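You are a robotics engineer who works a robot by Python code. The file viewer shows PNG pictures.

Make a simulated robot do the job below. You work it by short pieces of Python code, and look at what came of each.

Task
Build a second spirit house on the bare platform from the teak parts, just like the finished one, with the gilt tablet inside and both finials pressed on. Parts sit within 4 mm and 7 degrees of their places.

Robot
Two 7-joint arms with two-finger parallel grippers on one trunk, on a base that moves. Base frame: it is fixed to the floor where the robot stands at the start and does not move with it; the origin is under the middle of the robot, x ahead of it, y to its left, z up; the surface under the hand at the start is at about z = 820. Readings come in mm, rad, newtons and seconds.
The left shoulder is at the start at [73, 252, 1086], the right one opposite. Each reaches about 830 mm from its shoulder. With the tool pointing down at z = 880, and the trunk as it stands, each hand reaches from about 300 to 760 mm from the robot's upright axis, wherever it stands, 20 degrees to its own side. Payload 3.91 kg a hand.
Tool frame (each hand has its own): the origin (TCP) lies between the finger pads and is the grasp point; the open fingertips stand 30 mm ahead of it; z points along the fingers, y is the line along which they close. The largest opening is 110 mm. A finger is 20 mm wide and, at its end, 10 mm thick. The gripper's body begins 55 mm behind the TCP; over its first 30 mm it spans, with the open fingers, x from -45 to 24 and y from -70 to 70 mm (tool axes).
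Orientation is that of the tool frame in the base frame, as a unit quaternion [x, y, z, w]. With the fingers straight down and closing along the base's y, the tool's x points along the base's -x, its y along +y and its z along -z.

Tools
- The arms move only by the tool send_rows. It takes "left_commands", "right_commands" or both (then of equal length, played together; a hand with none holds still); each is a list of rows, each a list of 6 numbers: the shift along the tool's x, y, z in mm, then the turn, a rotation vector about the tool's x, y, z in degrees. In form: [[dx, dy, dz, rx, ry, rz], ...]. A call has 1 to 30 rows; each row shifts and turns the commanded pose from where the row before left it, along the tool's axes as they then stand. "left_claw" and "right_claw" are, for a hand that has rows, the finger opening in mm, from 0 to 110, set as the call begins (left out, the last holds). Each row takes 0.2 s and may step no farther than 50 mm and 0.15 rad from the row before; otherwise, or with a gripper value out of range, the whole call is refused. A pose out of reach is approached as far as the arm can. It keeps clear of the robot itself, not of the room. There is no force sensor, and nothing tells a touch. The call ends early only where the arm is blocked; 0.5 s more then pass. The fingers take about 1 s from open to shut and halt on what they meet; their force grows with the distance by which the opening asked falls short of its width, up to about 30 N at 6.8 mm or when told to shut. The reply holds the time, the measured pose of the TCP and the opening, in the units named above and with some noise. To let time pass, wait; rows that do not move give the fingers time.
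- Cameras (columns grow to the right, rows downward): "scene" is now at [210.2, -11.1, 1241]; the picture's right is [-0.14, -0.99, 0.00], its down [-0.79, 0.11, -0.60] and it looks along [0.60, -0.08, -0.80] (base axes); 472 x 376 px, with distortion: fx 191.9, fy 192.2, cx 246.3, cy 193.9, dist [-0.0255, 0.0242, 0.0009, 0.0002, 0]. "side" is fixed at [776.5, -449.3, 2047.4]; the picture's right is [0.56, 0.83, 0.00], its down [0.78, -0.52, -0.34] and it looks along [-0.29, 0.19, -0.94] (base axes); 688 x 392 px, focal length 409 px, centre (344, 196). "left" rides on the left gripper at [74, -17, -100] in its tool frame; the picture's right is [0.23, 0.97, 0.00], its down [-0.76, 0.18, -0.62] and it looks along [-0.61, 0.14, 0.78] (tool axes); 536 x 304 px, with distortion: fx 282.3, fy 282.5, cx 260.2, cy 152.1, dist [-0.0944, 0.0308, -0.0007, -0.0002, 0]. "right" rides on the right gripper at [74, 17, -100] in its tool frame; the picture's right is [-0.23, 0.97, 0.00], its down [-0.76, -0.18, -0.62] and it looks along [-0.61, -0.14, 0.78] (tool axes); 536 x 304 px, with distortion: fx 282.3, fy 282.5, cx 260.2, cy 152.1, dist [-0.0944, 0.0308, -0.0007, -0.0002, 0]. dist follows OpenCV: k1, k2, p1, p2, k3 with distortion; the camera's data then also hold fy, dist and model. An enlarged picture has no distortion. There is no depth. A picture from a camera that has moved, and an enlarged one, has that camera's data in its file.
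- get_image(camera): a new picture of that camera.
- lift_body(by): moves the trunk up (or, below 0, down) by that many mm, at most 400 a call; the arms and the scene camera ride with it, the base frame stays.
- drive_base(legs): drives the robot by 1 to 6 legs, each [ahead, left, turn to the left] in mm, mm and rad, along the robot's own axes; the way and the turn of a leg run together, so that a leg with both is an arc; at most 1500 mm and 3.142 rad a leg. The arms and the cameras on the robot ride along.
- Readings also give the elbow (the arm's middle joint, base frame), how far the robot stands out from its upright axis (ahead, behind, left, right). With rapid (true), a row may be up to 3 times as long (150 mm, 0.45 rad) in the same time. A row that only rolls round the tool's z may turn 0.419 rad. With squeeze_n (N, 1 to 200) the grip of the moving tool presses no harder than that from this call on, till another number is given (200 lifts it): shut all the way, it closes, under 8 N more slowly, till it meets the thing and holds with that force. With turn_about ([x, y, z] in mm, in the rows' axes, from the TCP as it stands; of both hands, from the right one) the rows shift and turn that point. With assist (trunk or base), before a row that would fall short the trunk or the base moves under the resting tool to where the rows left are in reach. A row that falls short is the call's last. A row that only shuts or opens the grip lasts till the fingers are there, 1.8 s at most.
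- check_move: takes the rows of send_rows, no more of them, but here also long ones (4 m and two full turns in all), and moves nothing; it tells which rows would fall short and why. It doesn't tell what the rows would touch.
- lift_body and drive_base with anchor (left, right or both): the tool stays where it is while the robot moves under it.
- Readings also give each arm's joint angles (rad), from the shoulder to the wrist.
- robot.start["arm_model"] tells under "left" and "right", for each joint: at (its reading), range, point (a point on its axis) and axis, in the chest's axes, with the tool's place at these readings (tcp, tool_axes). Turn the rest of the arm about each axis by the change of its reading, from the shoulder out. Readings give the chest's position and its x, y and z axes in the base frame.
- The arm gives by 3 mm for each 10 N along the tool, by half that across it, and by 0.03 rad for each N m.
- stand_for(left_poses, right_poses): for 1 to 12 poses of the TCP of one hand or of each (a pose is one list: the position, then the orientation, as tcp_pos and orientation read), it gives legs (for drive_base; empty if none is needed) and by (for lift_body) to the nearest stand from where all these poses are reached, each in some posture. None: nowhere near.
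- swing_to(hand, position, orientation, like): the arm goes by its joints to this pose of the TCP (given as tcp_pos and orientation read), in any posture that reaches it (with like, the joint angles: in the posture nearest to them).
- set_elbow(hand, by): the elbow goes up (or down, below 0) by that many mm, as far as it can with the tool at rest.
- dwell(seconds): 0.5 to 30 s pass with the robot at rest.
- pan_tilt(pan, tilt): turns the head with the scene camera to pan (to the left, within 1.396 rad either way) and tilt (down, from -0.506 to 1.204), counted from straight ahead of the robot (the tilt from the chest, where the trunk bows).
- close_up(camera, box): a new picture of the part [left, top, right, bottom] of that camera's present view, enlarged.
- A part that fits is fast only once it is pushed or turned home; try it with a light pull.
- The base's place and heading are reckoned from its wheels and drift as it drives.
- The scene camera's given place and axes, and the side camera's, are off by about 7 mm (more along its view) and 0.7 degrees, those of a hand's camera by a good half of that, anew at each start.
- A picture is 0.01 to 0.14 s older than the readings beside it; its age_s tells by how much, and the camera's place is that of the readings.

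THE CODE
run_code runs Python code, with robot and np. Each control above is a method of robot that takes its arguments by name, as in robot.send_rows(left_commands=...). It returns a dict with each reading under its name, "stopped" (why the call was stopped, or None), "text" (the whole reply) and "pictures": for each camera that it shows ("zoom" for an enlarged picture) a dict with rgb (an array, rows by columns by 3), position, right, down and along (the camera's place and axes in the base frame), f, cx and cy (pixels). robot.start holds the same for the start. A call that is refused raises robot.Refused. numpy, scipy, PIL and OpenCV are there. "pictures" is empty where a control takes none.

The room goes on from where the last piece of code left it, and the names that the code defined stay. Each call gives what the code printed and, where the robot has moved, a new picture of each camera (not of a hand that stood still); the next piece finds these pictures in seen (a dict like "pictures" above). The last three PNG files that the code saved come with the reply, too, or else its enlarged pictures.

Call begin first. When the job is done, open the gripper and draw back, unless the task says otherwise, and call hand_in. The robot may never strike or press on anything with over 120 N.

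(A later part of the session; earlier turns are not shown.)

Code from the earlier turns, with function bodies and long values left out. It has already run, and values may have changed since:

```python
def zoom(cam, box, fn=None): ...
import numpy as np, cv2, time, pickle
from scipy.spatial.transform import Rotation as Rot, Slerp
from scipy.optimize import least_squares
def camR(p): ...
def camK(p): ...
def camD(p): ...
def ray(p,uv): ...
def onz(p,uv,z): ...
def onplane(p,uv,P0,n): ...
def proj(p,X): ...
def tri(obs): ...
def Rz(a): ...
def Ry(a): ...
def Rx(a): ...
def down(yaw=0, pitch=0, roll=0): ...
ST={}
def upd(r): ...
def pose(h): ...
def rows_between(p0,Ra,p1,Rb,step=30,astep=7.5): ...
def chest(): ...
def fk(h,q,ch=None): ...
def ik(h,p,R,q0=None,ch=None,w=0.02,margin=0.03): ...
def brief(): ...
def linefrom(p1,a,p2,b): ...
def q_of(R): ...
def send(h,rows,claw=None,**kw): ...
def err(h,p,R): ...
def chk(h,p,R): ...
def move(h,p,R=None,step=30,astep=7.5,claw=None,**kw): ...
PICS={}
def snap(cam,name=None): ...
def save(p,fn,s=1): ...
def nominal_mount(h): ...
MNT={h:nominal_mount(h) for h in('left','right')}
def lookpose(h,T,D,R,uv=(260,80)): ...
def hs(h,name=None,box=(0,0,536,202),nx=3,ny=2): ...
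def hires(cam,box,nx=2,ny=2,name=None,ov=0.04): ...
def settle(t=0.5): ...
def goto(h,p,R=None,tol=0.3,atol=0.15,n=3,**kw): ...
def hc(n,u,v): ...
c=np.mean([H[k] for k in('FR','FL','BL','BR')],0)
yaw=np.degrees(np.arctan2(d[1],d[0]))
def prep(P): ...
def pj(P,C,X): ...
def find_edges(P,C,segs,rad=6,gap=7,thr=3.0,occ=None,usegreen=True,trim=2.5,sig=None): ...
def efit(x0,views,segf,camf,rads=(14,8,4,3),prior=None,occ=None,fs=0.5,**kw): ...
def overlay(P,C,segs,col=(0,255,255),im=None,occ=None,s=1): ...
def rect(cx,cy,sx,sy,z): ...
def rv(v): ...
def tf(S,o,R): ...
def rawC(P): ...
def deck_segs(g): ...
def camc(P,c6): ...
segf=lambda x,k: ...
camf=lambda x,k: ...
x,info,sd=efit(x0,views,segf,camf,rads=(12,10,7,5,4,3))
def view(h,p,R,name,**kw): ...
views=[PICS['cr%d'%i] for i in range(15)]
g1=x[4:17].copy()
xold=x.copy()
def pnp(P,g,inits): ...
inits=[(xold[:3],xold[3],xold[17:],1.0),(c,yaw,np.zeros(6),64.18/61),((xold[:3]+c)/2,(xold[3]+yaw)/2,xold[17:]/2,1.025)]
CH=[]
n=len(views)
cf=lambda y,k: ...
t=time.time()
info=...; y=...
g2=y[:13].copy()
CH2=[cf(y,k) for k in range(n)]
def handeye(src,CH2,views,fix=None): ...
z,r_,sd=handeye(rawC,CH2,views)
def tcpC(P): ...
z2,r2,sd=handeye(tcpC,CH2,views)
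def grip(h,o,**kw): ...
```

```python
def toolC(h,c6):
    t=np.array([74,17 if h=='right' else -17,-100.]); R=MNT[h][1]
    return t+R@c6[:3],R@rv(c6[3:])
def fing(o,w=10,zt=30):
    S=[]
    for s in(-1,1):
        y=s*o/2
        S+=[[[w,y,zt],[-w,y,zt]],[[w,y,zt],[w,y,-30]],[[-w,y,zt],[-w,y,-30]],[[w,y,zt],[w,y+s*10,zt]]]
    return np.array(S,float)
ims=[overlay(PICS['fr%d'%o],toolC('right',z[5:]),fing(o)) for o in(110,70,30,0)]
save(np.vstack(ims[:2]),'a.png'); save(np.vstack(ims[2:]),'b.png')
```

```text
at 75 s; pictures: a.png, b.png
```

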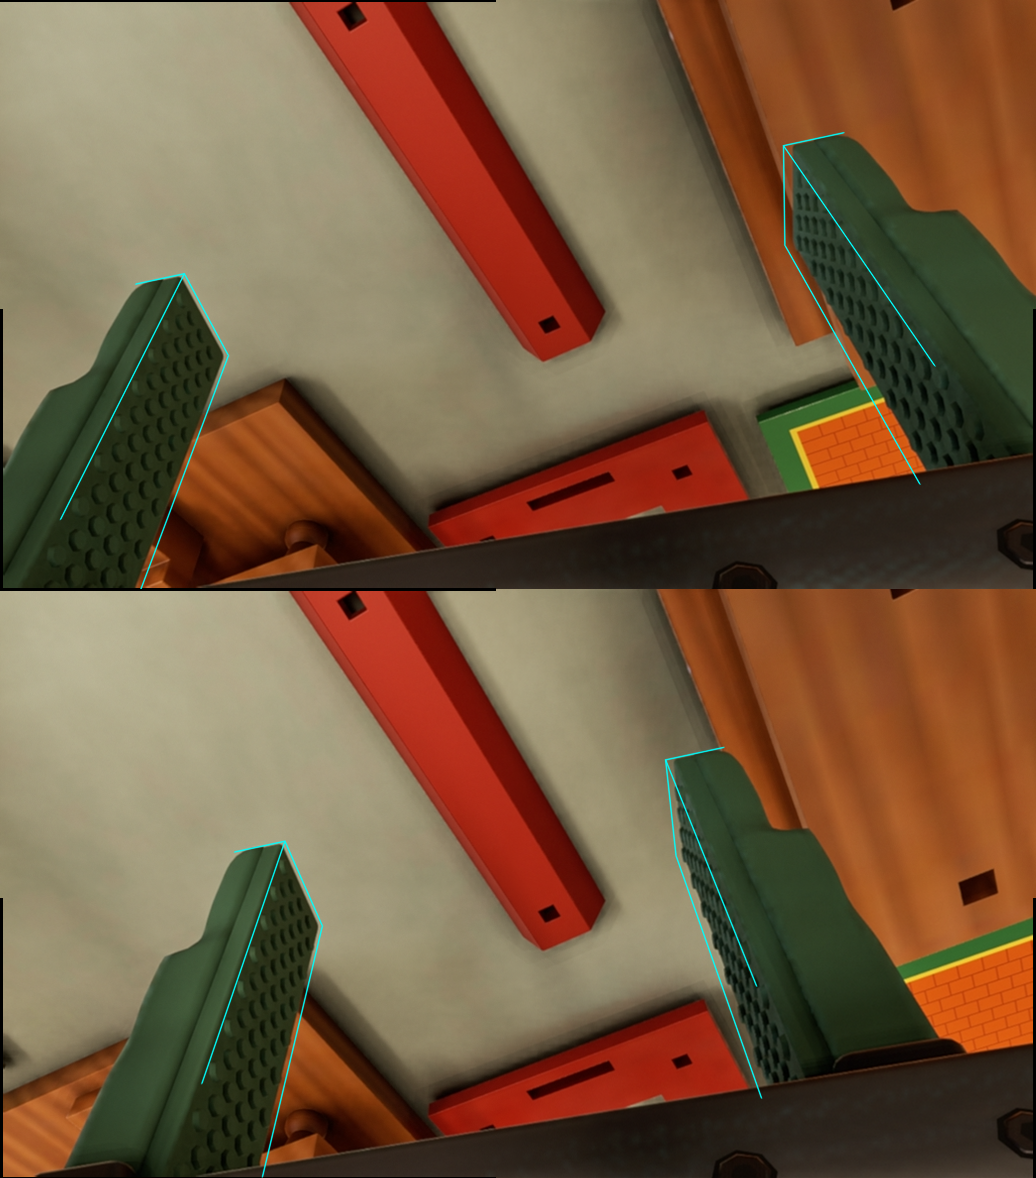

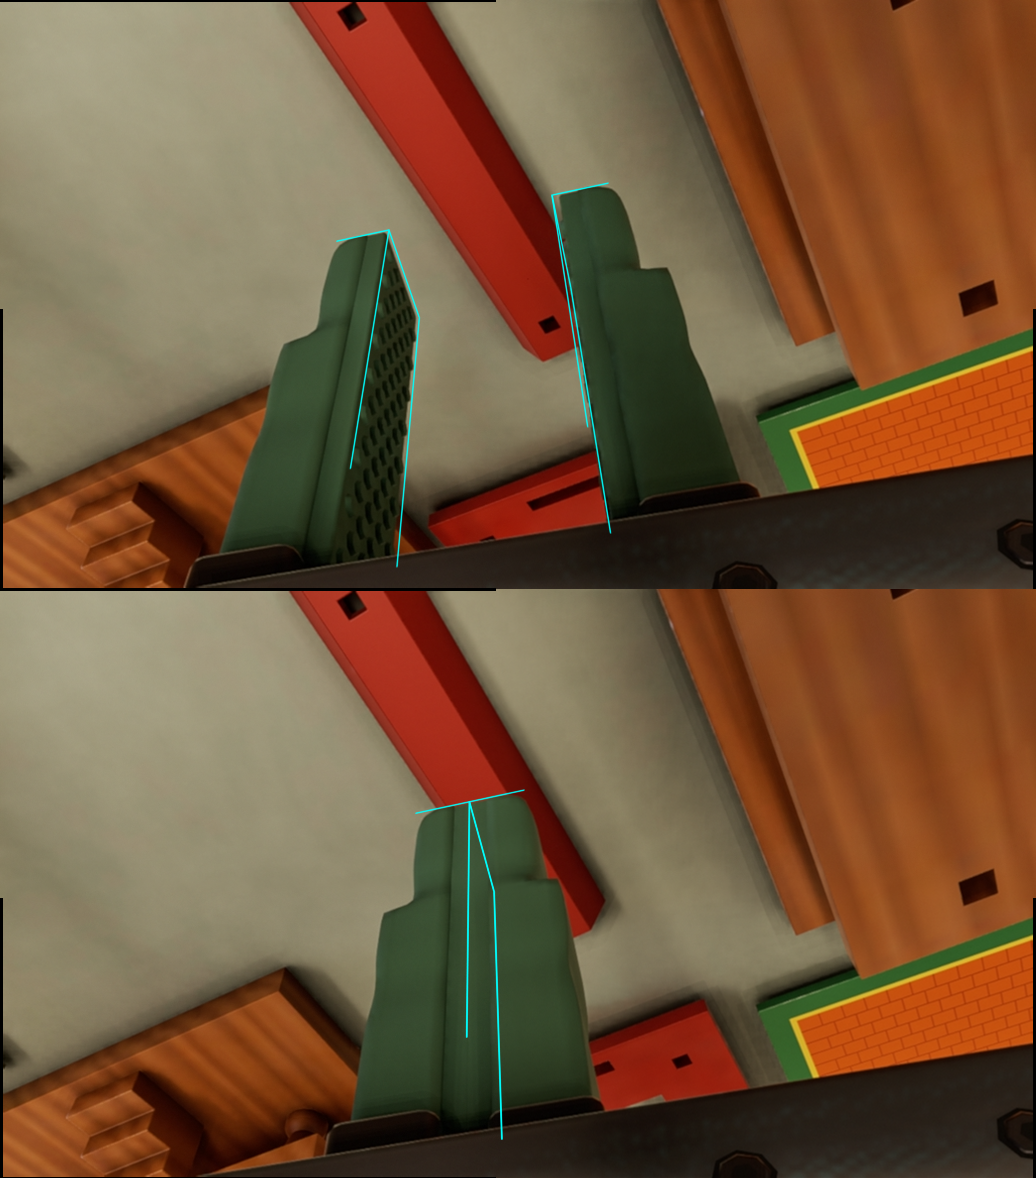

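```python
def fing2(h,o,w,d,tp,zt=30):
    S=[]; cy=17 if h=='right' else -17
    for s in(-1,1):
        y=s*(o/2+d)
        S+=[[[w,y+s*1,zt],[w,y+s*6,zt]]]
        if s*(y-cy)>10: S+=[[[w,y,zt],[-w,y,zt]],[[-w,y,zt],[-w-tp,y,-15]]]
    return np.array(S,float)
def fit_fingers(h,pre,c6):
    V=[PICS[pre+'%d'%o] for o in(110,70,30)]; O=[110,70,30]
    y,info,sd=efit(np.r_[c6[:3],10,0.7,0.5],V,lambda y,k:fing2(h,O[k],*y[3:6]),lambda y,k:toolC(h,np.r_[y[:3],c6[3:]]),rads=(10,6,4,3),usegreen=False,gap=4)
    return y,info,sd
yf,info,sd=fit_fingers('right','fr',z[5:]); print(yf,info,sd)
print(toolC('right',np.r_[yf[:3],z[8:]])[0],toolC('right',z[5:])[0])
ims=[overlay(PICS['fr%d'%o],toolC('right',np.r_[yf[:3],z[8:]]),fing2('right',o,*yf[3:])) for o in(110,30)]
save(np.vstack(ims[:2]),'a.png')
```

```text
[-0.69 -2.23 -6.11  9.79  0.79 -0.12] [(119, 0.2, 0.95), (118, 0.23, 0.81), (65, 0.3, 0.88)] [0.01 0.03 0.09 0.03 0.02 0.08]
[  79.57   17.58 -103.39] [  80.1    17.99 -104.32]
at 75 s; pictures: a.png
```

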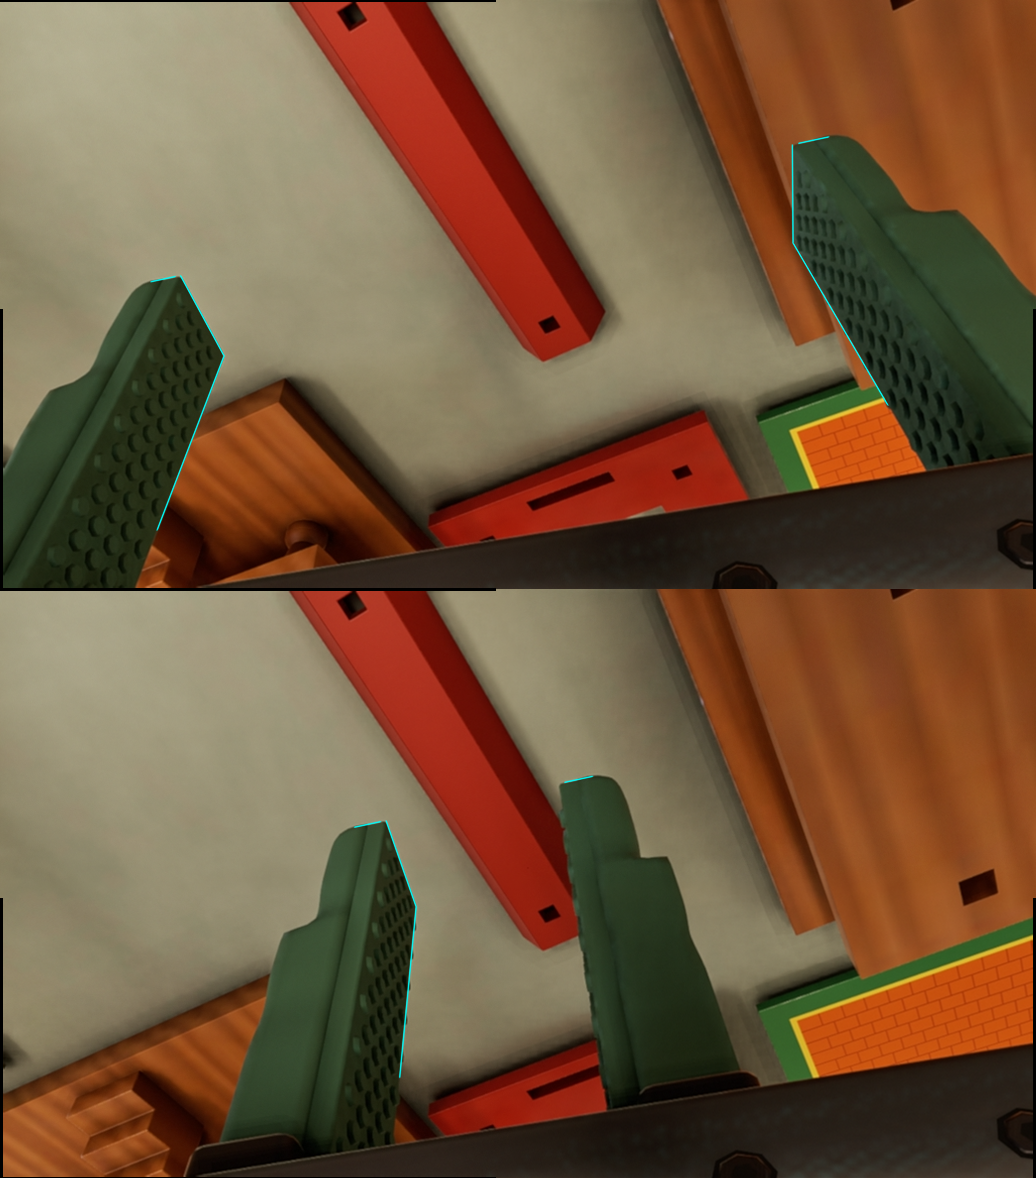

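```python
def mk_mount(s):
    az=np.radians(13.08)*s; t=np.radians(38.58)
    right=np.array([-np.sin(az),np.cos(az),0]); along=np.array([-np.cos(az)*np.sin(t),-np.sin(az)*np.sin(t),np.cos(t)])
    return np.array([right,np.cross(along,right),along]).T
for h,s in(('right',1),('left',-1)): print(np.degrees(Rot.from_matrix(MNT[h][1].T@mk_mount(s)).as_rotvec()))
print(np.mean([P['tcp'][1].T@(P['position']-P['tcp'][0]) for P in views],0), np.std([P['tcp'][1].T@(P['position']-P['tcp'][0]) for P in views],0))
print(np.array([np.degrees(Rot.from_matrix((P['tcp'][1]@mk_mount(1)).T@camR(P)).as_rotvec()) for P in views]).std(0))
move('right',[480,-430,1080],down(-20,0),claw=110)
k=0
for T,yaw_,pit,rol,D in [([590,-140,900],20,25,0,360),([590,-140,900],0,0,0,330),([600,-140,900],0,15,-20,250),([580,-140,900],10,5,15,230),([590,-140,900],45,5,0,290),([580,-140,900],90,-25,0,300),([590,-140,900],135,-10,0,300),([560,-140,900],170,-20,20,260),([580,-140,900],180,-40,0,230),([600,-140,900],200,-45,0,380),([590,-140,900],180,0,0,280),([590,-140,900],225,-10,0,300),([590,-140,900],270,20,0,330),([590,-140,900],270,0,0,260)]:
    R=down(yaw_,pit,rol); p=lookpose('left',T,D,R)
    P=view('left',p,R,'cl%d'%k)
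    print(k,p,P is not None,ST['left_elbow'])
    if P is not None: k+=1
nl=k
save(np.vstack([cv2.resize(PICS['cl%d'%i]['rgb'],(314,120)) for i in range(k)]),'a.png')
```

```text
[-0.04 -0.09 -0.05]
[0.03 0.   0.06]
[ 73.58  16.83 -99.64] [0.45 1.08 1.07]
[0.08 0.04 0.07]
0 [ 444.7  -210.4  1077.38] True [355.0, 69.8, 1263.5]
1 [ 531.42 -153.7  1101.3 ] True [381.3, 104.5, 1217.4]
2 [ 542.61 -102.04 1011.75] True [371.4, 241.5, 1147.1]
3 [ 558.53 -177.14 1003.22] True [385.5, 32.6, 1177.5]
4 [ 556.95 -187.21 1060.5 ] True [381.9, 58.8, 1204.0]
5 [ 590.94 -108.68 1077.33] True [382.5, 185.5, 1174.0]
6 [ 608.79 -143.33 1079.39] True [378.1, 107.7, 1217.1]
7 [ 554.91  -84.43 1029.52] True [346.7, 253.1, 1197.7]
8 [ 523.37 -135.51  996.26] True [359.8, 148.3, 1250.1]
9 [ 481.94 -163.49 1130.16] True [335.1, 98.1, 1291.5]
10 [ 628.54 -130.91 1055.72] True [391.2, 50.5, 1181.7]
11 [ 593.33 -121.21 1079.39] True [380.4, 93.9, 1213.6]
12 [ 576.3   -16.11 1069.12] True [357.3, 257.3, 1177.3]
13 [ 582.75 -109.48 1037.49] True [386.8, 128.4, 1194.3]
at 108 s; pictures: scene, right, left, side, a.png
```

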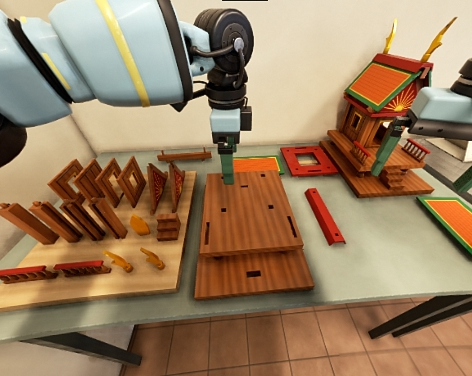

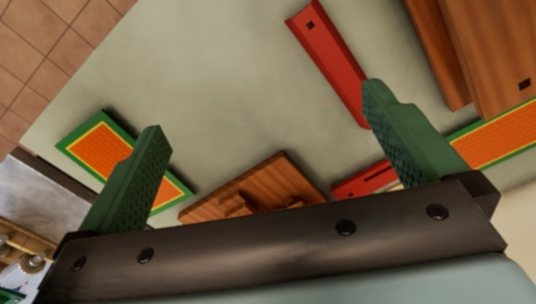

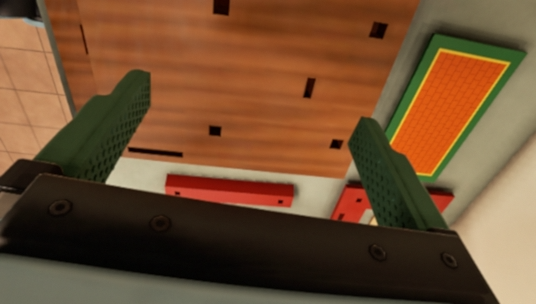

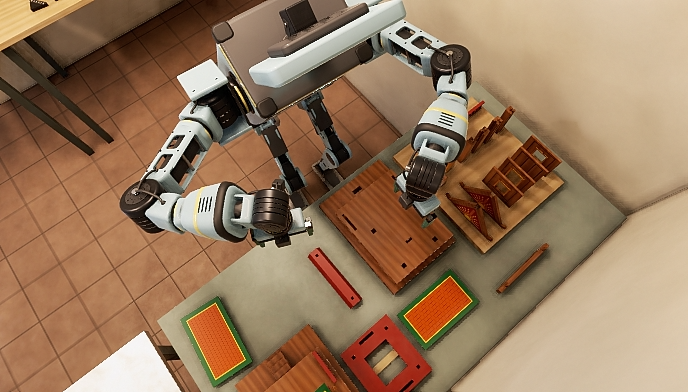

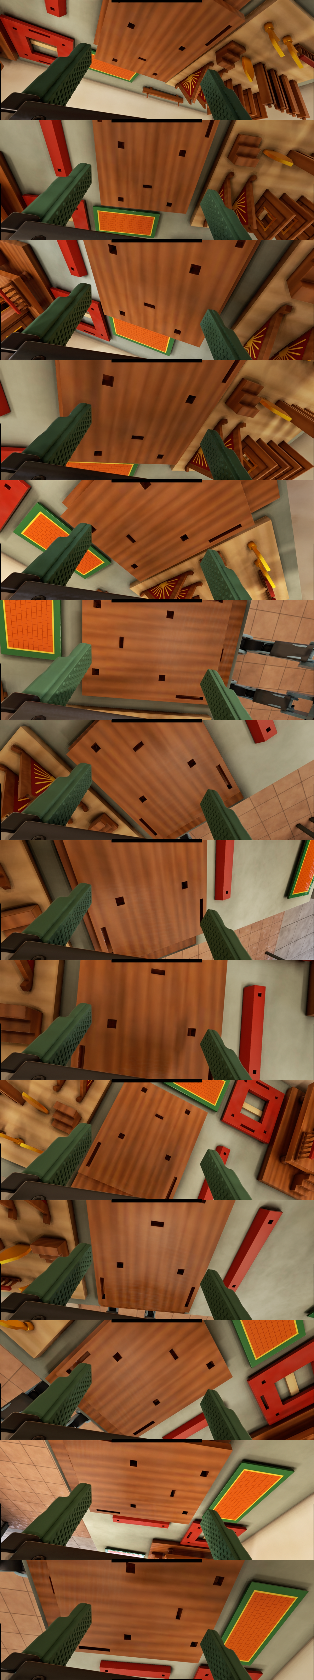

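```python
for o in(110,70,30):
    grip('left',o); settle()
    P=hires('left',(110,40,430,222),2,2,'fl%d'%o)
grip('left',110)
MNT={'right':(np.array([74,17,-100.]),mk_mount(1)),'left':(np.array([74,-17,-100.]),mk_mount(-1))}
VL=[PICS['cl%d'%i] for i in range(nl)]
inits=[(z[:3],z[3],np.r_[a,0,0,0],1/z[4]) for a in([0,0,0],[4,0,0],[-4,0,0],[0,4,0],[0,-4,0])]
CL=[]
for k,P in enumerate(VL):
    b=pnp(P,g2,inits); CL.append(b[1]); print(k,b[2])
zl,r_,sd=handeye(rawC,CL,VL); print(zl,sd); print(r_, r_.std(0))
yl,info,sd=fit_fingers('left','fl',zl[5:]); print(yl,info)
```

```text
0 [(188, 0.22, 1.0)]
1 [(171, 0.15, 1.0)]
2 [(155, 0.14, 1.0)]
3 [(178, 0.16, 0.96)]
4 [(190, 0.21, 0.99)]
5 [(192, 0.11, 0.99)]
6 [(202, 0.18, 1.0)]
7 [(146, 0.23, 0.96)]
8 [(126, 0.1, 0.98)]
9 [(214, 0.09, 1.0)]
10 [(192, 0.16, 0.98)]
11 [(199, 0.13, 0.94)]
12 [(184, 0.21, 0.94)]
13 [(197, 0.12, 0.98)]
[ 616.64 -141.66  897.84    5.44    1.01    2.08   -0.38   -1.9    -0.57   -0.14    0.04] [0.43 0.37 1.   0.14 0.01 0.45 0.87 2.34 0.06 0.09 0.12]
[[ 0.13 -0.28  1.31  0.06  0.04  0.07]
 [ 0.13  1.06 -0.75  0.01 -0.03  0.04]
 [ 1.05 -0.06 -0.01  0.02 -0.02 -0.07]
 [-0.45 -0.74 -0.64 -0.02 -0.06 -0.01]
 [-0.09 -0.94  0.47 -0.05  0.08  0.02]
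 [-0.27 -0.86 -0.19  0.19 -0.09 -0.04]
 [-0.87  0.37  1.09  0.04 -0.04  0.01]
 [-0.16  1.58 -0.22 -0.1  -0.09  0.07]
 [ 0.92  0.96  0.04 -0.03  0.02 -0.09]
 [-0.08 -0.45 -0.33 -0.06  0.14  0.03]
 [-0.91 -0.76  0.17  0.02  0.   -0.1 ]
 [ 0.15 -0.03  0.37  0.03 -0.14  0.04]
 [-0.15 -0.08 -0.72 -0.    0.08  0.  ]
 [ 0.85  1.2  -0.06  0.04  0.05  0.02]] [0.58 0.81 0.6  0.07 0.08 0.05]
[ 1.8  -1.01 -0.61  9.71  0.76  0.  ] [(122, 0.15, 0.92), (120, 0.12, 0.88), (67, 0.12, 0.88)]
at 112 s; pictures: scene, side, 443_zoom.png, 444_zoom.png, 445_zoom.png
```

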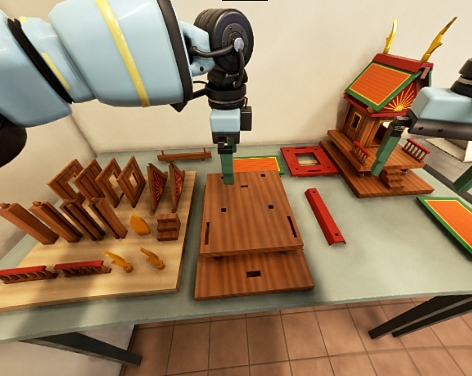

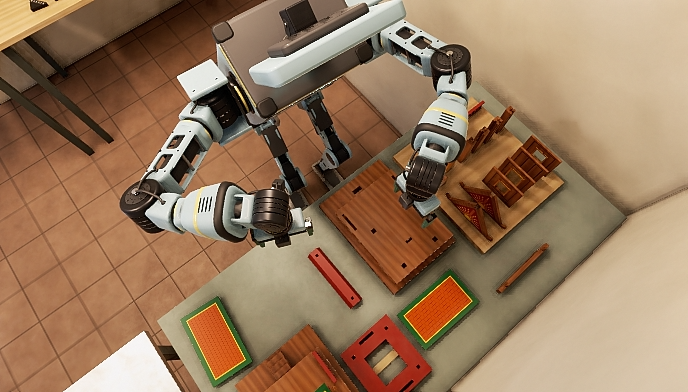

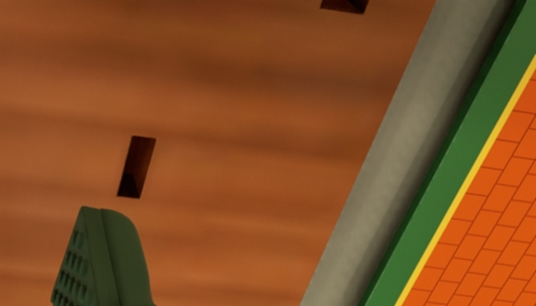

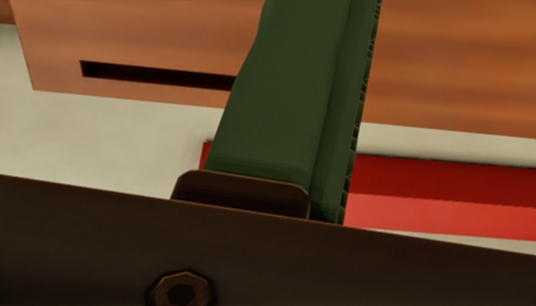

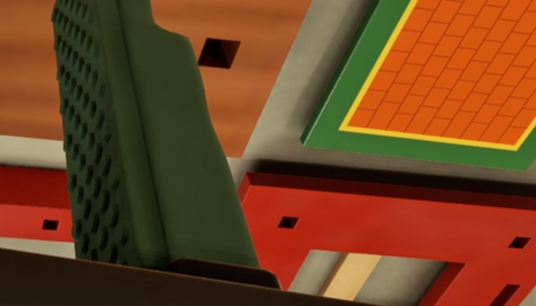

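```python
TN={'right':np.array([73.7,17,-99.7]),'left':np.array([73.7,-17,-99.7])}
def toolpose(P,w=0.5):
    h=P['cam']; Rc=camR(P)@MNT[h][1].T; pc=np.array(P['position'])-Rc@TN[h]
    a,B=P['tcp']
    Rm=Rot.from_matrix([Rc,B]).mean([0.7,0.3]).as_matrix()
    return w*pc+(1-w)*a, Rm
yr,_,_=fit_fingers('right','fr',z[5:]); print(yr)
allv=views+VL; allC=CH2+CL
def res(zz,w=0.5,raw=False):
    out=[]
    for P,C in zip(allv,allC):
        h=P['cam']; c6=zz[5:11] if h=='right' else zz[11:17]
        a,B=toolpose(P,w); t,Rm=toolC(h,c6)
        ow=zz[:3]+Rz(zz[3])@C[0]*zz[4]; Rw=Rz(zz[3])@C[1]
        Bv=Rw@Rm.T; av=ow-Bv@t
        out.append(np.r_[(a+B[:,2]*60)-(av+Bv[:,2]*60),np.degrees(Rot.from_matrix(B@Bv.T).as_rotvec())*(1 if raw else 6)])
    if raw: return np.array(out)
    return np.r_[np.concatenate(out),(zz[5:8]-FR_[:3])*2,(zz[11:14]-FL_[:3])*2]
FR_,FL_=yr,yl
for it in range(2):
    for w in(0,1,0.5):
        s=least_squares(res,np.r_[z,zl[5:]],args=(w,)); zz=s.x; print(w,zz[:4],round(zz[4],4),zz[5:],res(zz,w,True).std(0))
    FR_,_,_=fit_fingers('right','fr',zz[5:11]); FL_,_,_=fit_fingers('left','fl',zz[11:17]); print(FR_,FL_)
print(g2*zz[4])
print(res(zz,.5,True))
```

```text
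[-0.43 -2.34 -6.05  9.79  0.78 -0.02]
0 [ 617.04 -141.8   897.91    5.45] 1.0121 [-0.53 -2.22 -5.91  0.25  0.34  0.36  1.78 -0.78 -0.74 -0.55 -0.12  0.02] [0.54 0.53 0.56 0.06 0.08 0.07]
1 [ 617.17 -141.78  897.54    5.48] 1.0132 [-0.34 -2.3  -6.01  0.26  0.36  0.34  1.9  -0.73 -0.68 -0.55 -0.1   0.  ] [0.69 0.66 0.75 0.06 0.08 0.07]
0.5 [ 617.1  -141.79  897.72    5.47] 1.0127 [-0.43 -2.26 -5.96  0.25  0.35  0.35  1.84 -0.75 -0.71 -0.55 -0.11  0.01] [0.46 0.45 0.5  0.06 0.08 0.07]
[-0.39 -2.3  -6.03  9.79  0.78 -0.  ] [ 1.72 -0.96 -0.57  9.69  0.75  0.01]
0 [ 617.03 -141.8   897.93    5.46] 1.012 [-0.52 -2.21 -5.89  0.25  0.34  0.35  1.76 -0.76 -0.72 -0.55 -0.12  0.02] [0.55 0.53 0.56 0.06 0.08 0.07]
1 [ 617.16 -141.78  897.56    5.48] 1.0131 [-0.33 -2.29 -6.    0.26  0.36  0.34  1.88 -0.72 -0.66 -0.55 -0.1   0.  ] [0.69 0.67 0.76 0.06 0.08 0.07]
0.5 [ 617.1  -141.79  897.74    5.47] 1.0126 [-0.42 -2.25 -5.94  0.26  0.35  0.35  1.82 -0.74 -0.69 -0.55 -0.11  0.01] [0.46 0.45 0.5  0.06 0.08 0.07]
[-0.39 -2.3  -6.03  9.79  0.78 -0.  ] [ 1.72 -0.96 -0.57  9.69  0.75  0.02]
[  64.88   59.86   12.56   19.95    7.61   20.63 -129.8    96.82   60.62    7.68   89.71 -179.65  109.71]
[[ 0.42  0.06  0.23  0.05  0.06  0.08]
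 [ 0.   -0.5  -0.07 -0.    0.08 -0.07]
 [ 1.08 -0.46 -0.39  0.03 -0.05 -0.03]
 [ 0.38  0.06  0.07  0.05  0.01 -0.09]
 [ 0.38  0.48  0.58  0.12 -0.01 -0.05]
 [ 0.18  0.52  0.64  0.11 -0.05  0.07]
 [-0.   -0.47 -0.84  0.06 -0.   -0.01]
 [-0.19  0.15 -0.13  0.08 -0.    0.08]
 [ 0.09 -0.45  1.04  0.03  0.22 -0.03]
 [ 0.47 -0.42  0.02  0.13  0.11  0.07]
 [-0.29 -0.11 -0.33  0.01 -0.12 -0.16]
 [-0.37 -0.07  0.15  0.04 -0.14 -0.03]
 [ 0.82  0.04 -0.46 -0.01  0.02 -0.04]
 [ 0.35 -0.05  0.09 -0.04  0.03  0.16]
 [ 0.15 -0.4   0.92  0.13 -0.02  0.02]
 [-0.07 -0.12  0.43  0.08  0.05  0.06]
 [-0.55  1.02 -0.78  0.03 -0.05  0.03]
 [ 0.77  0.16 -0.07  0.04  0.04 -0.02]
 [-0.25 -0.05 -0.94 -0.03 -0.06 -0.05]
 [-0.04 -0.49  0.7  -0.05  0.05  0.05]
 [-0.74 -0.98 -0.1   0.17 -0.11 -0.03]
 [-0.55  0.07  0.43  0.03 -0.05 -0.  ]
 [-0.2   1.03 -0.7  -0.09 -0.09  0.07]
 [ 0.24  0.41  0.   -0.05  0.03 -0.05]
 [-0.52 -0.19 -0.04 -0.05  0.14 -0.01]
 [-0.72 -0.27 -0.1   0.02 -0.02 -0.09]
 [-0.33  0.24  0.15 -0.01 -0.13  0.04]
 [-0.57  0.42 -0.66 -0.04  0.09 -0.02]
 [ 0.03  0.38  0.17  0.04  0.04  0.04]]
at 112 s; pictures: none, as the robot has not moved
```

```python
G=np.array([65,60,12.6,20,7.6,20.6,-130,97,60.7,7.7,90,-180,110.])
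CAL={'right':np.array([-0.41,-2.28,-6.02,0.26,0.35,0.35]),'left':np.array([1.78,-0.85,-0.7,-0.55,-0.11,0.01])}
lib7=r'''
HF={'o':np.array([617.1,-141.8,897.5]),'yaw':5.47}
def h2b(p): return HF['o']+np.asarray(p,float)@Rz(HF['yaw']).T
def b2h(p): return (np.asarray(p,float)-HF['o'])@Rz(HF['yaw'])
def hR(R): return Rz(HF['yaw'])@R
def camH(P):
    """calibrated camera pose in the house frame from the readings"""
    if 'CH' in P: return P['CH']
    hf=P.get('HF') or HF; Rh=Rz(hf['yaw'])
    if P['cam'] in('left','right'):
        a,B=toolpose(P); t,Rm=toolC(P['cam'],CAL[P['cam']]); o,R=a+B@t,B@Rm
    else: o,R=camc(P,CAL.get(P['cam'],np.zeros(6)))
    return Rh.T@(o-hf['o']),Rh.T@R
def poseH(h):
    a,B=pose(h); return b2h(a),Rz(HF['yaw']).T@B
def rayH(P,uv):
    o,R=camH(P); d=R@np.array([(uv[0]-P['cx'])/P['f'],(uv[1]-P['cy'])/P['f'],1]); return o,d/np.linalg.norm(d)
def triH(obs):
    A=np.zeros((3,3)); b=np.zeros(3); rs=[rayH(PICS[p] if isinstance(p,str) else p,uv) for p,uv in obs]
    for o,d in rs: M=np.eye(3)-np.outer(d,d); A+=M; b+=M@o
    X=np.linalg.solve(A,b); return X,np.array([np.linalg.norm(np.cross(X-o,d)) for o,d in rs])
def onH(P,uv,val,ax=2):
    o,d=rayH(PICS[P] if isinstance(P,str) else P,uv); return o+d*(val-o[ax])/d[ax]
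WALL={'y':590.}   # house frame
def wall_gap():
    return WALL['y']-b2h(ST['left_elbow'])[1]-70
def move(h,p,R=None,step=30,astep=7.5,claw=None,**kw):
    p0,Ra=pose(h); p=np.array(p,float)
    if R is None: R=Ra
    rows=rows_between(p0,Ra,p,R,step,astep); i=0
    while i<len(rows):
        n=30
        if h=='left':
            g=wall_gap(); n=int(np.clip(g/max(step,15)/1.0,1,30))
        g0=wall_gap()
        r=send(h,rows[i:i+n],claw if i==0 else None,**kw); i+=n
        if r['stopped']: break
        if h=='left' and wall_gap()<25 and wall_gap()<g0 and i<len(rows): raise RuntimeError('elbow near wall %.0f'%wall_gap())
    return r
def mv(h,p,R=None,check=True,**kw):
    pb=h2b(p); Rb=None if R is None else hR(R)
    if check:
        t=chk(h,pb,pose(h)[1] if Rb is None else Rb)
        if 'every row' not in t: raise RuntimeError(t)
    r=move(h,pb,Rb,**kw)
    if r['stopped']: raise RuntimeError('stopped '+str(r['stopped']))
    return r
_hires0=globals().get('_hires0',hires)
def hires(*a,**k):
    P=_hires0(*a,**k); P['HF']=dict(HF); return P
def look(h,T,D,R,name,uv=(260,80),zmin=-1e9,**kw):
    p=lookpose(h,T,D,R,uv)
    if p[2]<zmin: raise RuntimeError('low %s'%p)
    mv(h,p,R); settle(); return hs(h,name,**kw)
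'''
open('lib7.py','w').write(lib7); exec(lib7)
print(b2h([[958,515,820],[335,457,820]]))
mv('left',[-20,100,190],down(270,0)); mv('left',[-60,150,190],down(180,-30))
for nm,T,D,R in [('t0',[-10,260,20],300,down(180,-40)),('t1',[-140,250,-20],330,down(180,-35)),('t2',[-100,350,20],300,down(200,-35))]:
    look('left',T,D,R,nm,zmin=140); print(poseH('left')[0],wall_gap())
save(np.vstack([PICS[n]['rgb'] for n in('t0','t1')]),'a.png'); save(PICS['t2'],'b.png')
```

```text
[[ 401.96  621.31  -77.5 ]
 [-223.74  622.96  -77.5 ]]
Traceback (most recent call last):
  File "code27", line 63, in <module>
    look('left',T,D,R,nm,zmin=140); print(poseH('left')[0],wall_gap())
    ~~~~^^^^^^^^^^^^^^^^^^^^^^^^^^
RuntimeError: elbow near wall 10
at 119 s; pictures: scene, left, side
```

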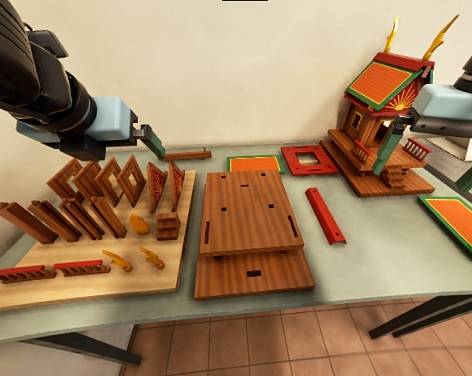

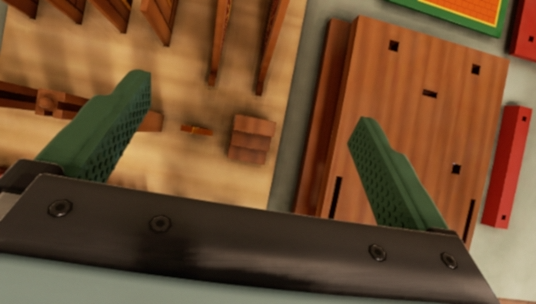

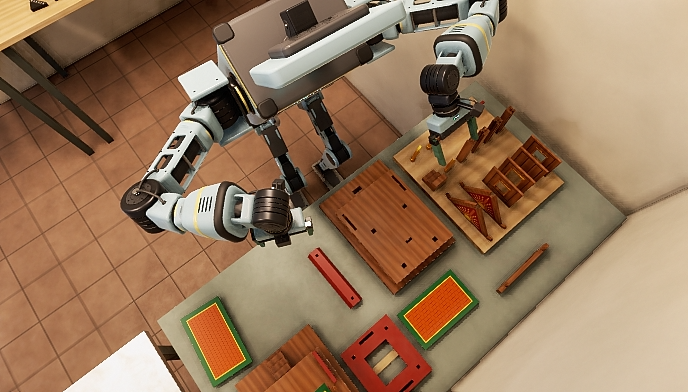

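```python
brief(); print(ST['stands out'], b2h(ST['left_elbow']))
# self-motion of the left arm at this pose
p,R=pose('left'); q=np.array(ST['left_joint angles'])
def selfmotion(h,p,R,q,n=14,d=0.12):
    out=[]
    for sg in(-1,1):
        qq=q.copy(); last=None
        for i in range(n):
            _,_,pts,ax=fk(h,qq); a=fk(h,qq)[0]
            J=np.array([np.r_[np.cross(ax[j],a-pts[j])/100,ax[j]] for j in range(7)]).T
            nv=np.linalg.svd(J)[2][-1]
            if last is None: nv*=sg*np.sign(nv[0])
            elif nv@last<0: nv=-nv
            last=nv
            qq,e1,e2=ik(h,p,R,qq+nv*d*2,w=0.003,margin=0.0)
            if e1>2 or e2>1: break
            out.append((sg*(i+1),qq.copy(),fk(h,qq)[2][3]))
    return sorted(out,key=lambda t:t[0])
for i,qq,e in selfmotion('left',p,R,q): print(i,qq,b2h(e))
```

```text
left [ 519.8   72.4 1083.6] z [ 0.58  0.06 -0.81] y [ 0.1  -0.99 -0.01] open 109.4 q [ 2.66  0.87 -1.72  2.1  -1.74  1.47  1.32] elb [277.3, 338.3, 1205.2]
right [ 478.6 -429.2 1079.5] z [ 0.    0.01 -1.  ] y [0.34 0.94 0.01] open 110.0 q [ 2.48  0.92 -1.51  1.8  -1.25  1.86 -1.86] elb [281.2, -648.9, 1172.8]
base [-0.6, -147.6, 0.001] chest [54.1, -147.8, 1097.2] [0.8596, 0.0001, -0.5109] trunk [-350.0, 164.0]
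[552.0, 306.0, 555.0, 568.0] [-292.49  510.31  307.7 ]
-14 [ 1.93  0.71 -0.84  2.1  -2.06  2.01  1.14] [-235.32  469.89  162.45]
-13 [ 1.93  0.71 -0.84  2.1  -2.06  2.01  1.14] [-235.32  469.89  162.45]
-12 [ 1.93  0.71 -0.84  2.1  -2.06  2.01  1.14] [-235.32  469.89  162.45]
-11 [ 1.93  0.71 -0.84  2.1  -2.06  2.01  1.14] [-235.32  469.89  162.45]
-10 [ 1.93  0.71 -0.84  2.1  -2.06  2.01  1.14] [-235.32  469.89  162.45]
-9 [ 1.93  0.71 -0.84  2.1  -2.06  2.01  1.14] [-235.32  469.89  162.45]
-8 [ 1.93  0.71 -0.84  2.1  -2.06  2.01  1.14] [-235.32  469.89  162.45]
-7 [ 1.93  0.71 -0.84  2.1  -2.06  2.01  1.14] [-235.32  469.89  162.45]
-6 [ 1.93  0.71 -0.84  2.1  -2.06  2.01  1.14] [-235.32  469.89  162.45]
-5 [ 2.    0.75 -0.93  2.1  -2.02  1.95  1.17] [-240.39  479.65  178.5 ]
-4 [ 2.12  0.8  -1.08  2.1  -1.95  1.85  1.22] [-249.8   492.9   205.88]
-3 [ 2.24  0.84 -1.23  2.1  -1.89  1.75  1.25] [-259.84  502.18  232.64]
-2 [ 2.38  0.86 -1.4   2.1  -1.84  1.66  1.28] [-270.34  508.    258.7 ]
-1 [ 2.52  0.87 -1.56  2.1  -1.79  1.56  1.31] [-281.31  510.73  284.26]
1 [ 2.79  0.84 -1.89  2.1  -1.69  1.37  1.34] [-305.25  507.31  335.35]
2 [ 2.92  0.81 -2.05  2.1  -1.64  1.27  1.35] [-318.64  500.63  361.55]
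3 [ 2.97  0.79 -2.1   2.1  -1.63  1.23  1.35] [-323.66  497.33  370.98]
4 [ 2.97  0.79 -2.1   2.1  -1.63  1.23  1.35] [-323.66  497.33  370.98]
5 [ 2.97  0.79 -2.1   2.1  -1.63  1.23  1.35] [-323.66  497.33  370.98]
6 [ 2.97  0.79 -2.1   2.1  -1.63  1.23  1.35] [-323.66  497.33  370.98]
7 [ 2.97  0.79 -2.1   2.1  -1.63  1.23  1.35] [-323.66  497.33  370.98]
8 [ 2.97  0.79 -2.1   2.1  -1.63  1.23  1.35] [-323.66  497.33  370.98]
9 [ 2.97  0.79 -2.1   2.1  -1.63  1.23  1.35] [-323.66  497.33  370.98]
10 [ 2.97  0.79 -2.1   2.1  -1.63  1.23  1.35] [-323.66  497.33  370.98]
11 [ 2.97  0.79 -2.1   2.1  -1.63  1.23  1.35] [-323.66  497.33  370.98]
12 [ 2.97  0.79 -2.1   2.1  -1.63  1.23  1.35] [-323.66  497.33  370.98]
13 [ 2.97  0.79 -2.1   2.1  -1.63  1.23  1.35] [-323.66  497.33  370.98]
14 [ 2.97  0.79 -2.1   2.1  -1.63  1.23  1.35] [-323.66  497.33  370.98]
at 119 s; pictures: none, as the robot has not moved
```

```python
for yw,pt,pp in[(-100,0,[450,-520,1060]),(-200,10,[400,-560,1030]),(-270,15,[330,-600,1000])]:
    R=down(yw,pt); t=chk('right',pp,R); print(t)
    if 'every' not in t: break
    move('right',pp,R)
settle(); P=hs('right','self1'); save(P,'a.png'); brief()
```

```text
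every row is in reach
every row is in reach
every row is in reach
left [ 520.3   72.2 1082.3] z [ 0.58  0.06 -0.81] y [ 0.1  -0.99 -0.01] open 109.4 q [ 2.67  0.87 -1.72  2.09 -1.73  1.48  1.32] elb [274.9, 337.3, 1203.5]
right [ 331.9 -601.1 1000.9] z [-0.01  0.26 -0.97] y [-1.   -0.    0.01] open 110.0 q [ 2.51  1.71 -1.59  2.09 -1.18  1.81  2.05] elb [59.9, -732.3, 1074.4]
base [-0.6, -147.6, 0.001] chest [56.6, -148.8, 1092.5] [0.8572, 0.0002, -0.515] trunk [-350.0, 164.0]
at 127 s; pictures: scene, right, side, a.png
```

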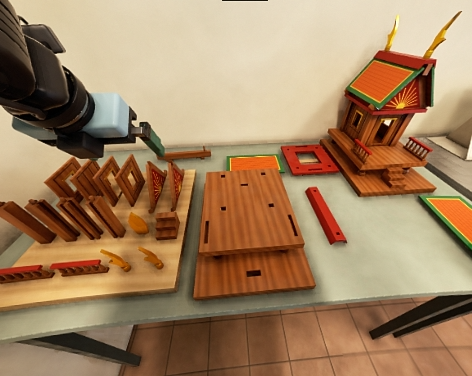

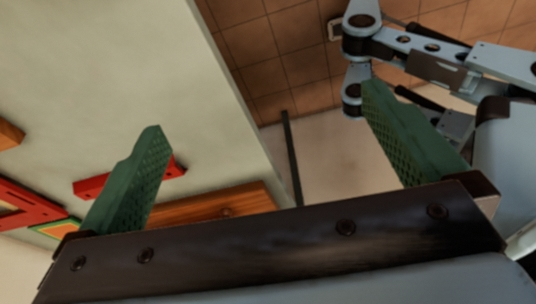

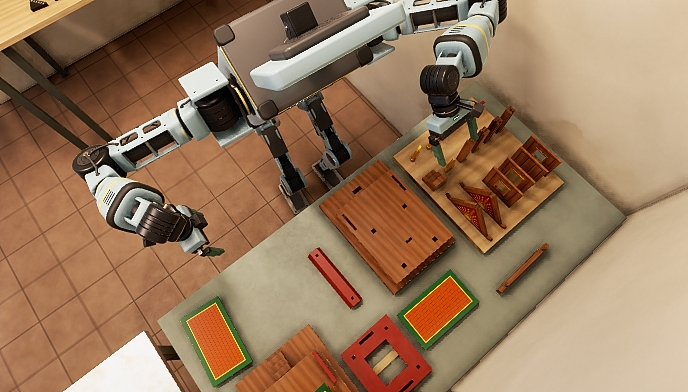

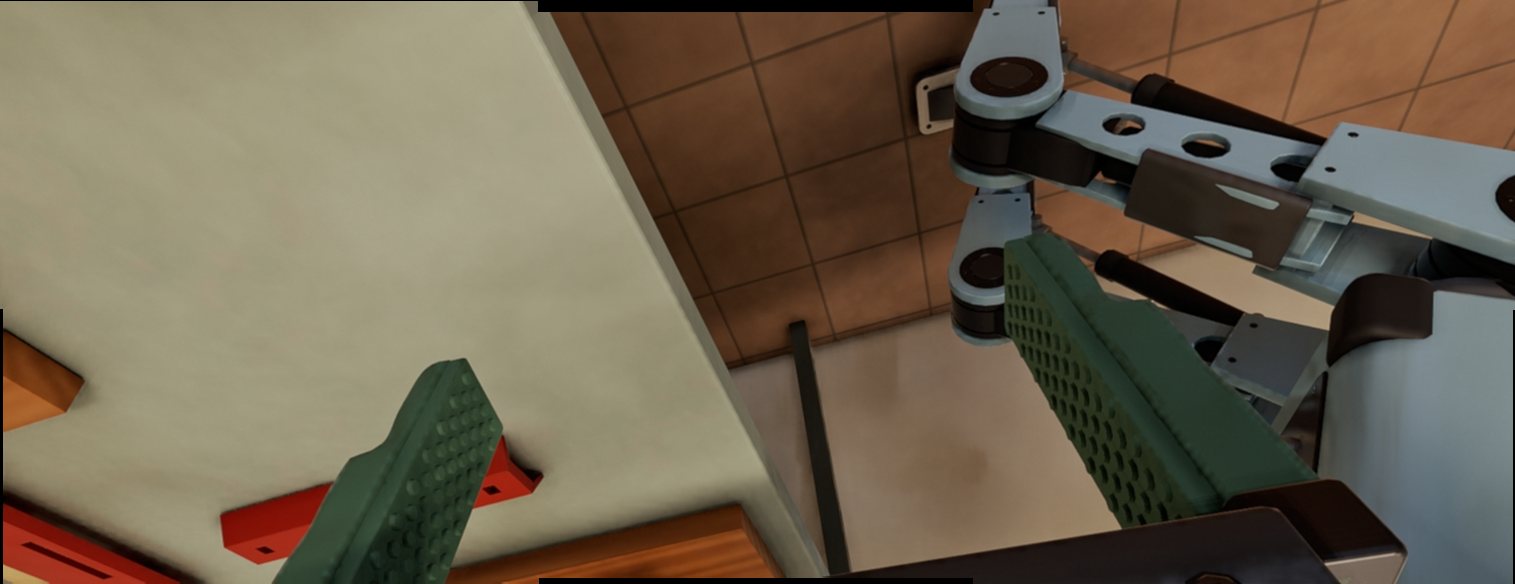

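```python
P=PICS['self1']
print('wall',onH(P,(735,368),-897.5),onH(P,(945,314),-897.5))
for nm,uv,y in[('chest',(1328,350),-330),('chest',(1328,350),-280),('knee',(952,130),-260),('knee2',(950,300),-40),('foot',(916,100),-260)]:
    print(nm,onplane(P,uv,[0,y,0],[0,1,0]))
print('edge',onH(P,(530,10),-77.5),onH(P,(760,450),-77.5), h2b(onH(P,(760,450),-77.5)))
P=PICS['t0'] if 't0' in PICS else None; print(P is None)
save(PICS['self1']['rgb'][::4,::4],'a.png')
```

```text
wall [ -56.88  635.   -897.5 ] [-509.28  643.75 -897.5 ]
chest [  46.57 -330.    818.33]
chest [   9.95 -280.    782.89]
knee [ 161.05 -260.    438.19]
knee2 [162.25 -40.   444.89]
foot [ 182.03 -260.    374.69]
edge [-274.22 -441.53  -77.5 ] [-274.08 -173.85  -77.5 ] [ 360.84 -340.99  820.  ]
True
at 127 s; pictures: a.png
```

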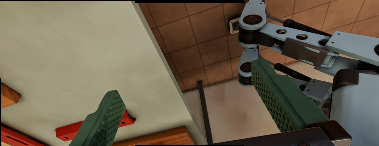

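```python
WALL['y']=620.
for yw,pt,pp in[(-200,0,[380,-560,1060]),(-180,-20,[380,-480,1080])]:
    R=down(yw,pt); t=chk('right',pp,R); print(t)
    if 'every' not in t: break
    move('right',pp,R)
r=upd(robot.drive_base(legs=[[0,-100,0],[110,0,0]])); print(r['stopped']); settle(1.0); brief()
r=upd(robot.lift_body(by=60)); print(r['stopped']); settle(1.0); brief()
```

```text
every row is in reach
every row is in reach
None
left [ 629.5  -28.2 1083.7] z [ 0.58  0.06 -0.81] y [ 0.1  -0.99 -0.01] open 109.4 q [ 2.65  0.87 -1.73  2.1  -1.74  1.47  1.32] elb [387.1, 239.3, 1211.2]
right [ 487.7 -581.5 1078.3] z [ 0.35 -0.   -0.94] y [-0.01 -1.   -0.  ] open 110.0 q [ 2.54  1.36 -1.39  2.35 -1.37  1.74  1.01] elb [268.4, -817.8, 1135.9]
base [110.1, -250.3, -0.002] chest [163.7, -249.0, 1099.2] [0.8619, -0.0004, -0.5071] trunk [-354.0, 160.0]
None
left [ 631.2  -28.4 1142.5] z [ 0.58  0.06 -0.81] y [ 0.1  -0.99 -0.01] open 109.4 q [ 2.06  0.81 -1.14  2.06 -1.95  1.79  1.2 ] elb [419.8, 224.0, 1173.7]
right [ 489.7 -581.6 1138.5] z [ 0.35  0.   -0.94] y [-0.01 -1.   -0.01] open 110.0 q [ 1.82  1.24 -0.7   2.31 -1.46  1.94  1.03] elb [296.9, -809.0, 1148.5]
base [110.2, -250.3, -0.002] chest [151.6, -249.6, 1160.2] [0.9031, -0.0004, -0.4294] trunk [-414.0, 100.0]
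at 137 s; pictures: scene, right, left, side
```

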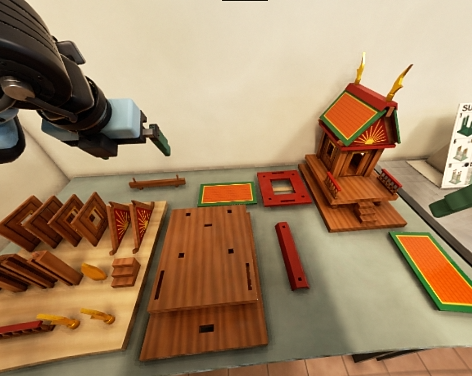

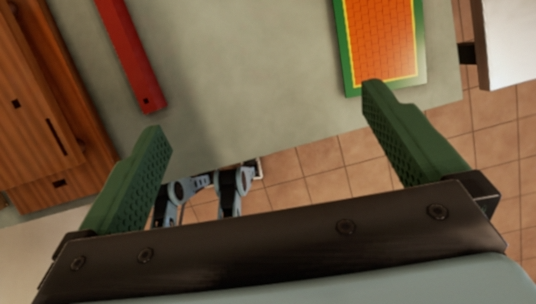

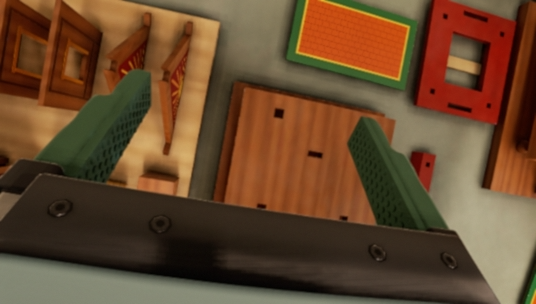

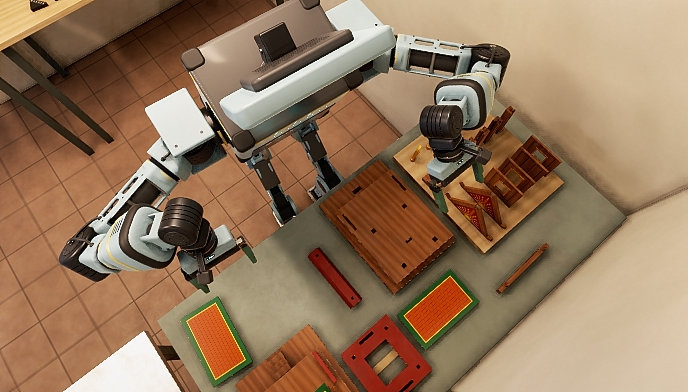

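```python
lib8=r'''
def reg(P,segs=None,rads=(12,8,5,3),occ=None,pw=(.3,.3,.3,3,3,3),**kw):
    P.pop('CH',None); C0=camH(P); S=deck_segs(G) if segs is None else segs
    cf=lambda y,k:(C0[0]+y[:3],rv(y[3:])@C0[1])
    y,inf,sd=efit(np.zeros(6),[P],lambda y,k:S,cf,rads=rads,prior=lambda y:y*np.array(pw),occ=None if occ is None else (lambda y,k:occ),**kw)
    P['CH']=cf(y,0); return y,inf
def refit_HF(names):
    V=[PICS[n] for n in names]
    def res(x,raw=False):
        out=[]
        for P in V:
            a,B=toolpose(P); t,Rm=toolC(P['cam'],CAL[P['cam']])
            Rw=Rz(x[3])@P['CH'][1]; ow=x[:3]+Rz(x[3])@P['CH'][0]; Bv=Rw@Rm.T; av=ow-Bv@t
            out.append(np.r_[(a+B[:,2]*60)-(av+Bv[:,2]*60),np.degrees(Rot.from_matrix(B@Bv.T).as_rotvec())*(1 if raw else 6)])
        return np.array(out) if raw else np.concatenate(out)
    x=least_squares(res,np.r_[HF['o'],HF['yaw']]).x
    print('HF',x,'change',x-np.r_[HF['o'],HF['yaw']],'res',res(x,True).std(0),res(x,True).mean(0))
    HF['o']=x[:3]; HF['yaw']=float(x[3])
'''
open('lib8.py','w').write(lib8); exec(lib8)
for nm,T,D,R in [('g0',[-30,0,0],330,down(180,-30)),('g1',[-30,40,0],300,down(130,-10)),('g2',[-30,20,0],330,down(200,-10)),('g3',[-30,0,0],300,down(240,-10))]:
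    P=look('left',T,D,R,nm,zmin=140); print(poseH('left')[0],wall_gap(),reg(P))
refit_HF(['g0','g1','g2','g3'])
for nm,T,D,R in [('t0',[-10,260,20],300,down(180,-40)),('t1',[-140,250,-20],330,down(180,-30)),('t2',[-100,370,20],300,down(200,-30))]:
    look('left',T,D,R,nm,zmin=140); print(poseH('left')[0],wall_gap())
save(np.vstack([PICS[n]['rgb'] for n in('t0','t1')]),'a.png'); save(PICS['t2'],'b.png')
```

```text
[-81.59  12.43 205.3 ] 233.18708926896284 (array([-0.55,  0.15, -0.24, -0.08, -0.06,  0.01]), [(196, 0.14, 0.96)])
[-13.1   35.21 179.3 ] 208.6237951098259 (array([ 0.84, -0.05,  0.21, -0.02,  0.04, -0.02]), [(226, 0.17, 1.0)])
[-12.58  39.58 206.3 ] 236.62567347288444 (array([ 0.03,  0.27,  0.25, -0.04,  0.02, -0.05]), [(201, 0.11, 1.0)])
[-31.88  18.52 179.3 ] 260.39261063471196 (array([ 0.09,  0.66,  0.38, -0.02,  0.06, -0.03]), [(217, 0.16, 1.0)])
HF [ 617.08 -141.94  897.32    5.49] change [-0.02 -0.14 -0.18  0.02] res [0.42 0.27 0.23 0.02 0.05 0.02] [ 0.    0.    0.    0.04 -0.01 -0.  ]
Traceback (most recent call last):
  File "code32", line 26, in <module>
    look('left',T,D,R,nm,zmin=140); print(poseH('left')[0],wall_gap())
    ~~~~^^^^^^^^^^^^^^^^^^^^^^^^^^
RuntimeError: left hand would fall short: row 3 (row 3: joint 4 at its end (1 is at the shoulder); short by 19.0 mm and 0.087 rad; the last pose is in reach with the trunk moved by -50.0 mm; with assist the robot looks for a place from which the rows are in reach)
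at 148 s; pictures: scene, left, side, 521_zoom.png, 522_zoom.png, 523_zoom.png
```

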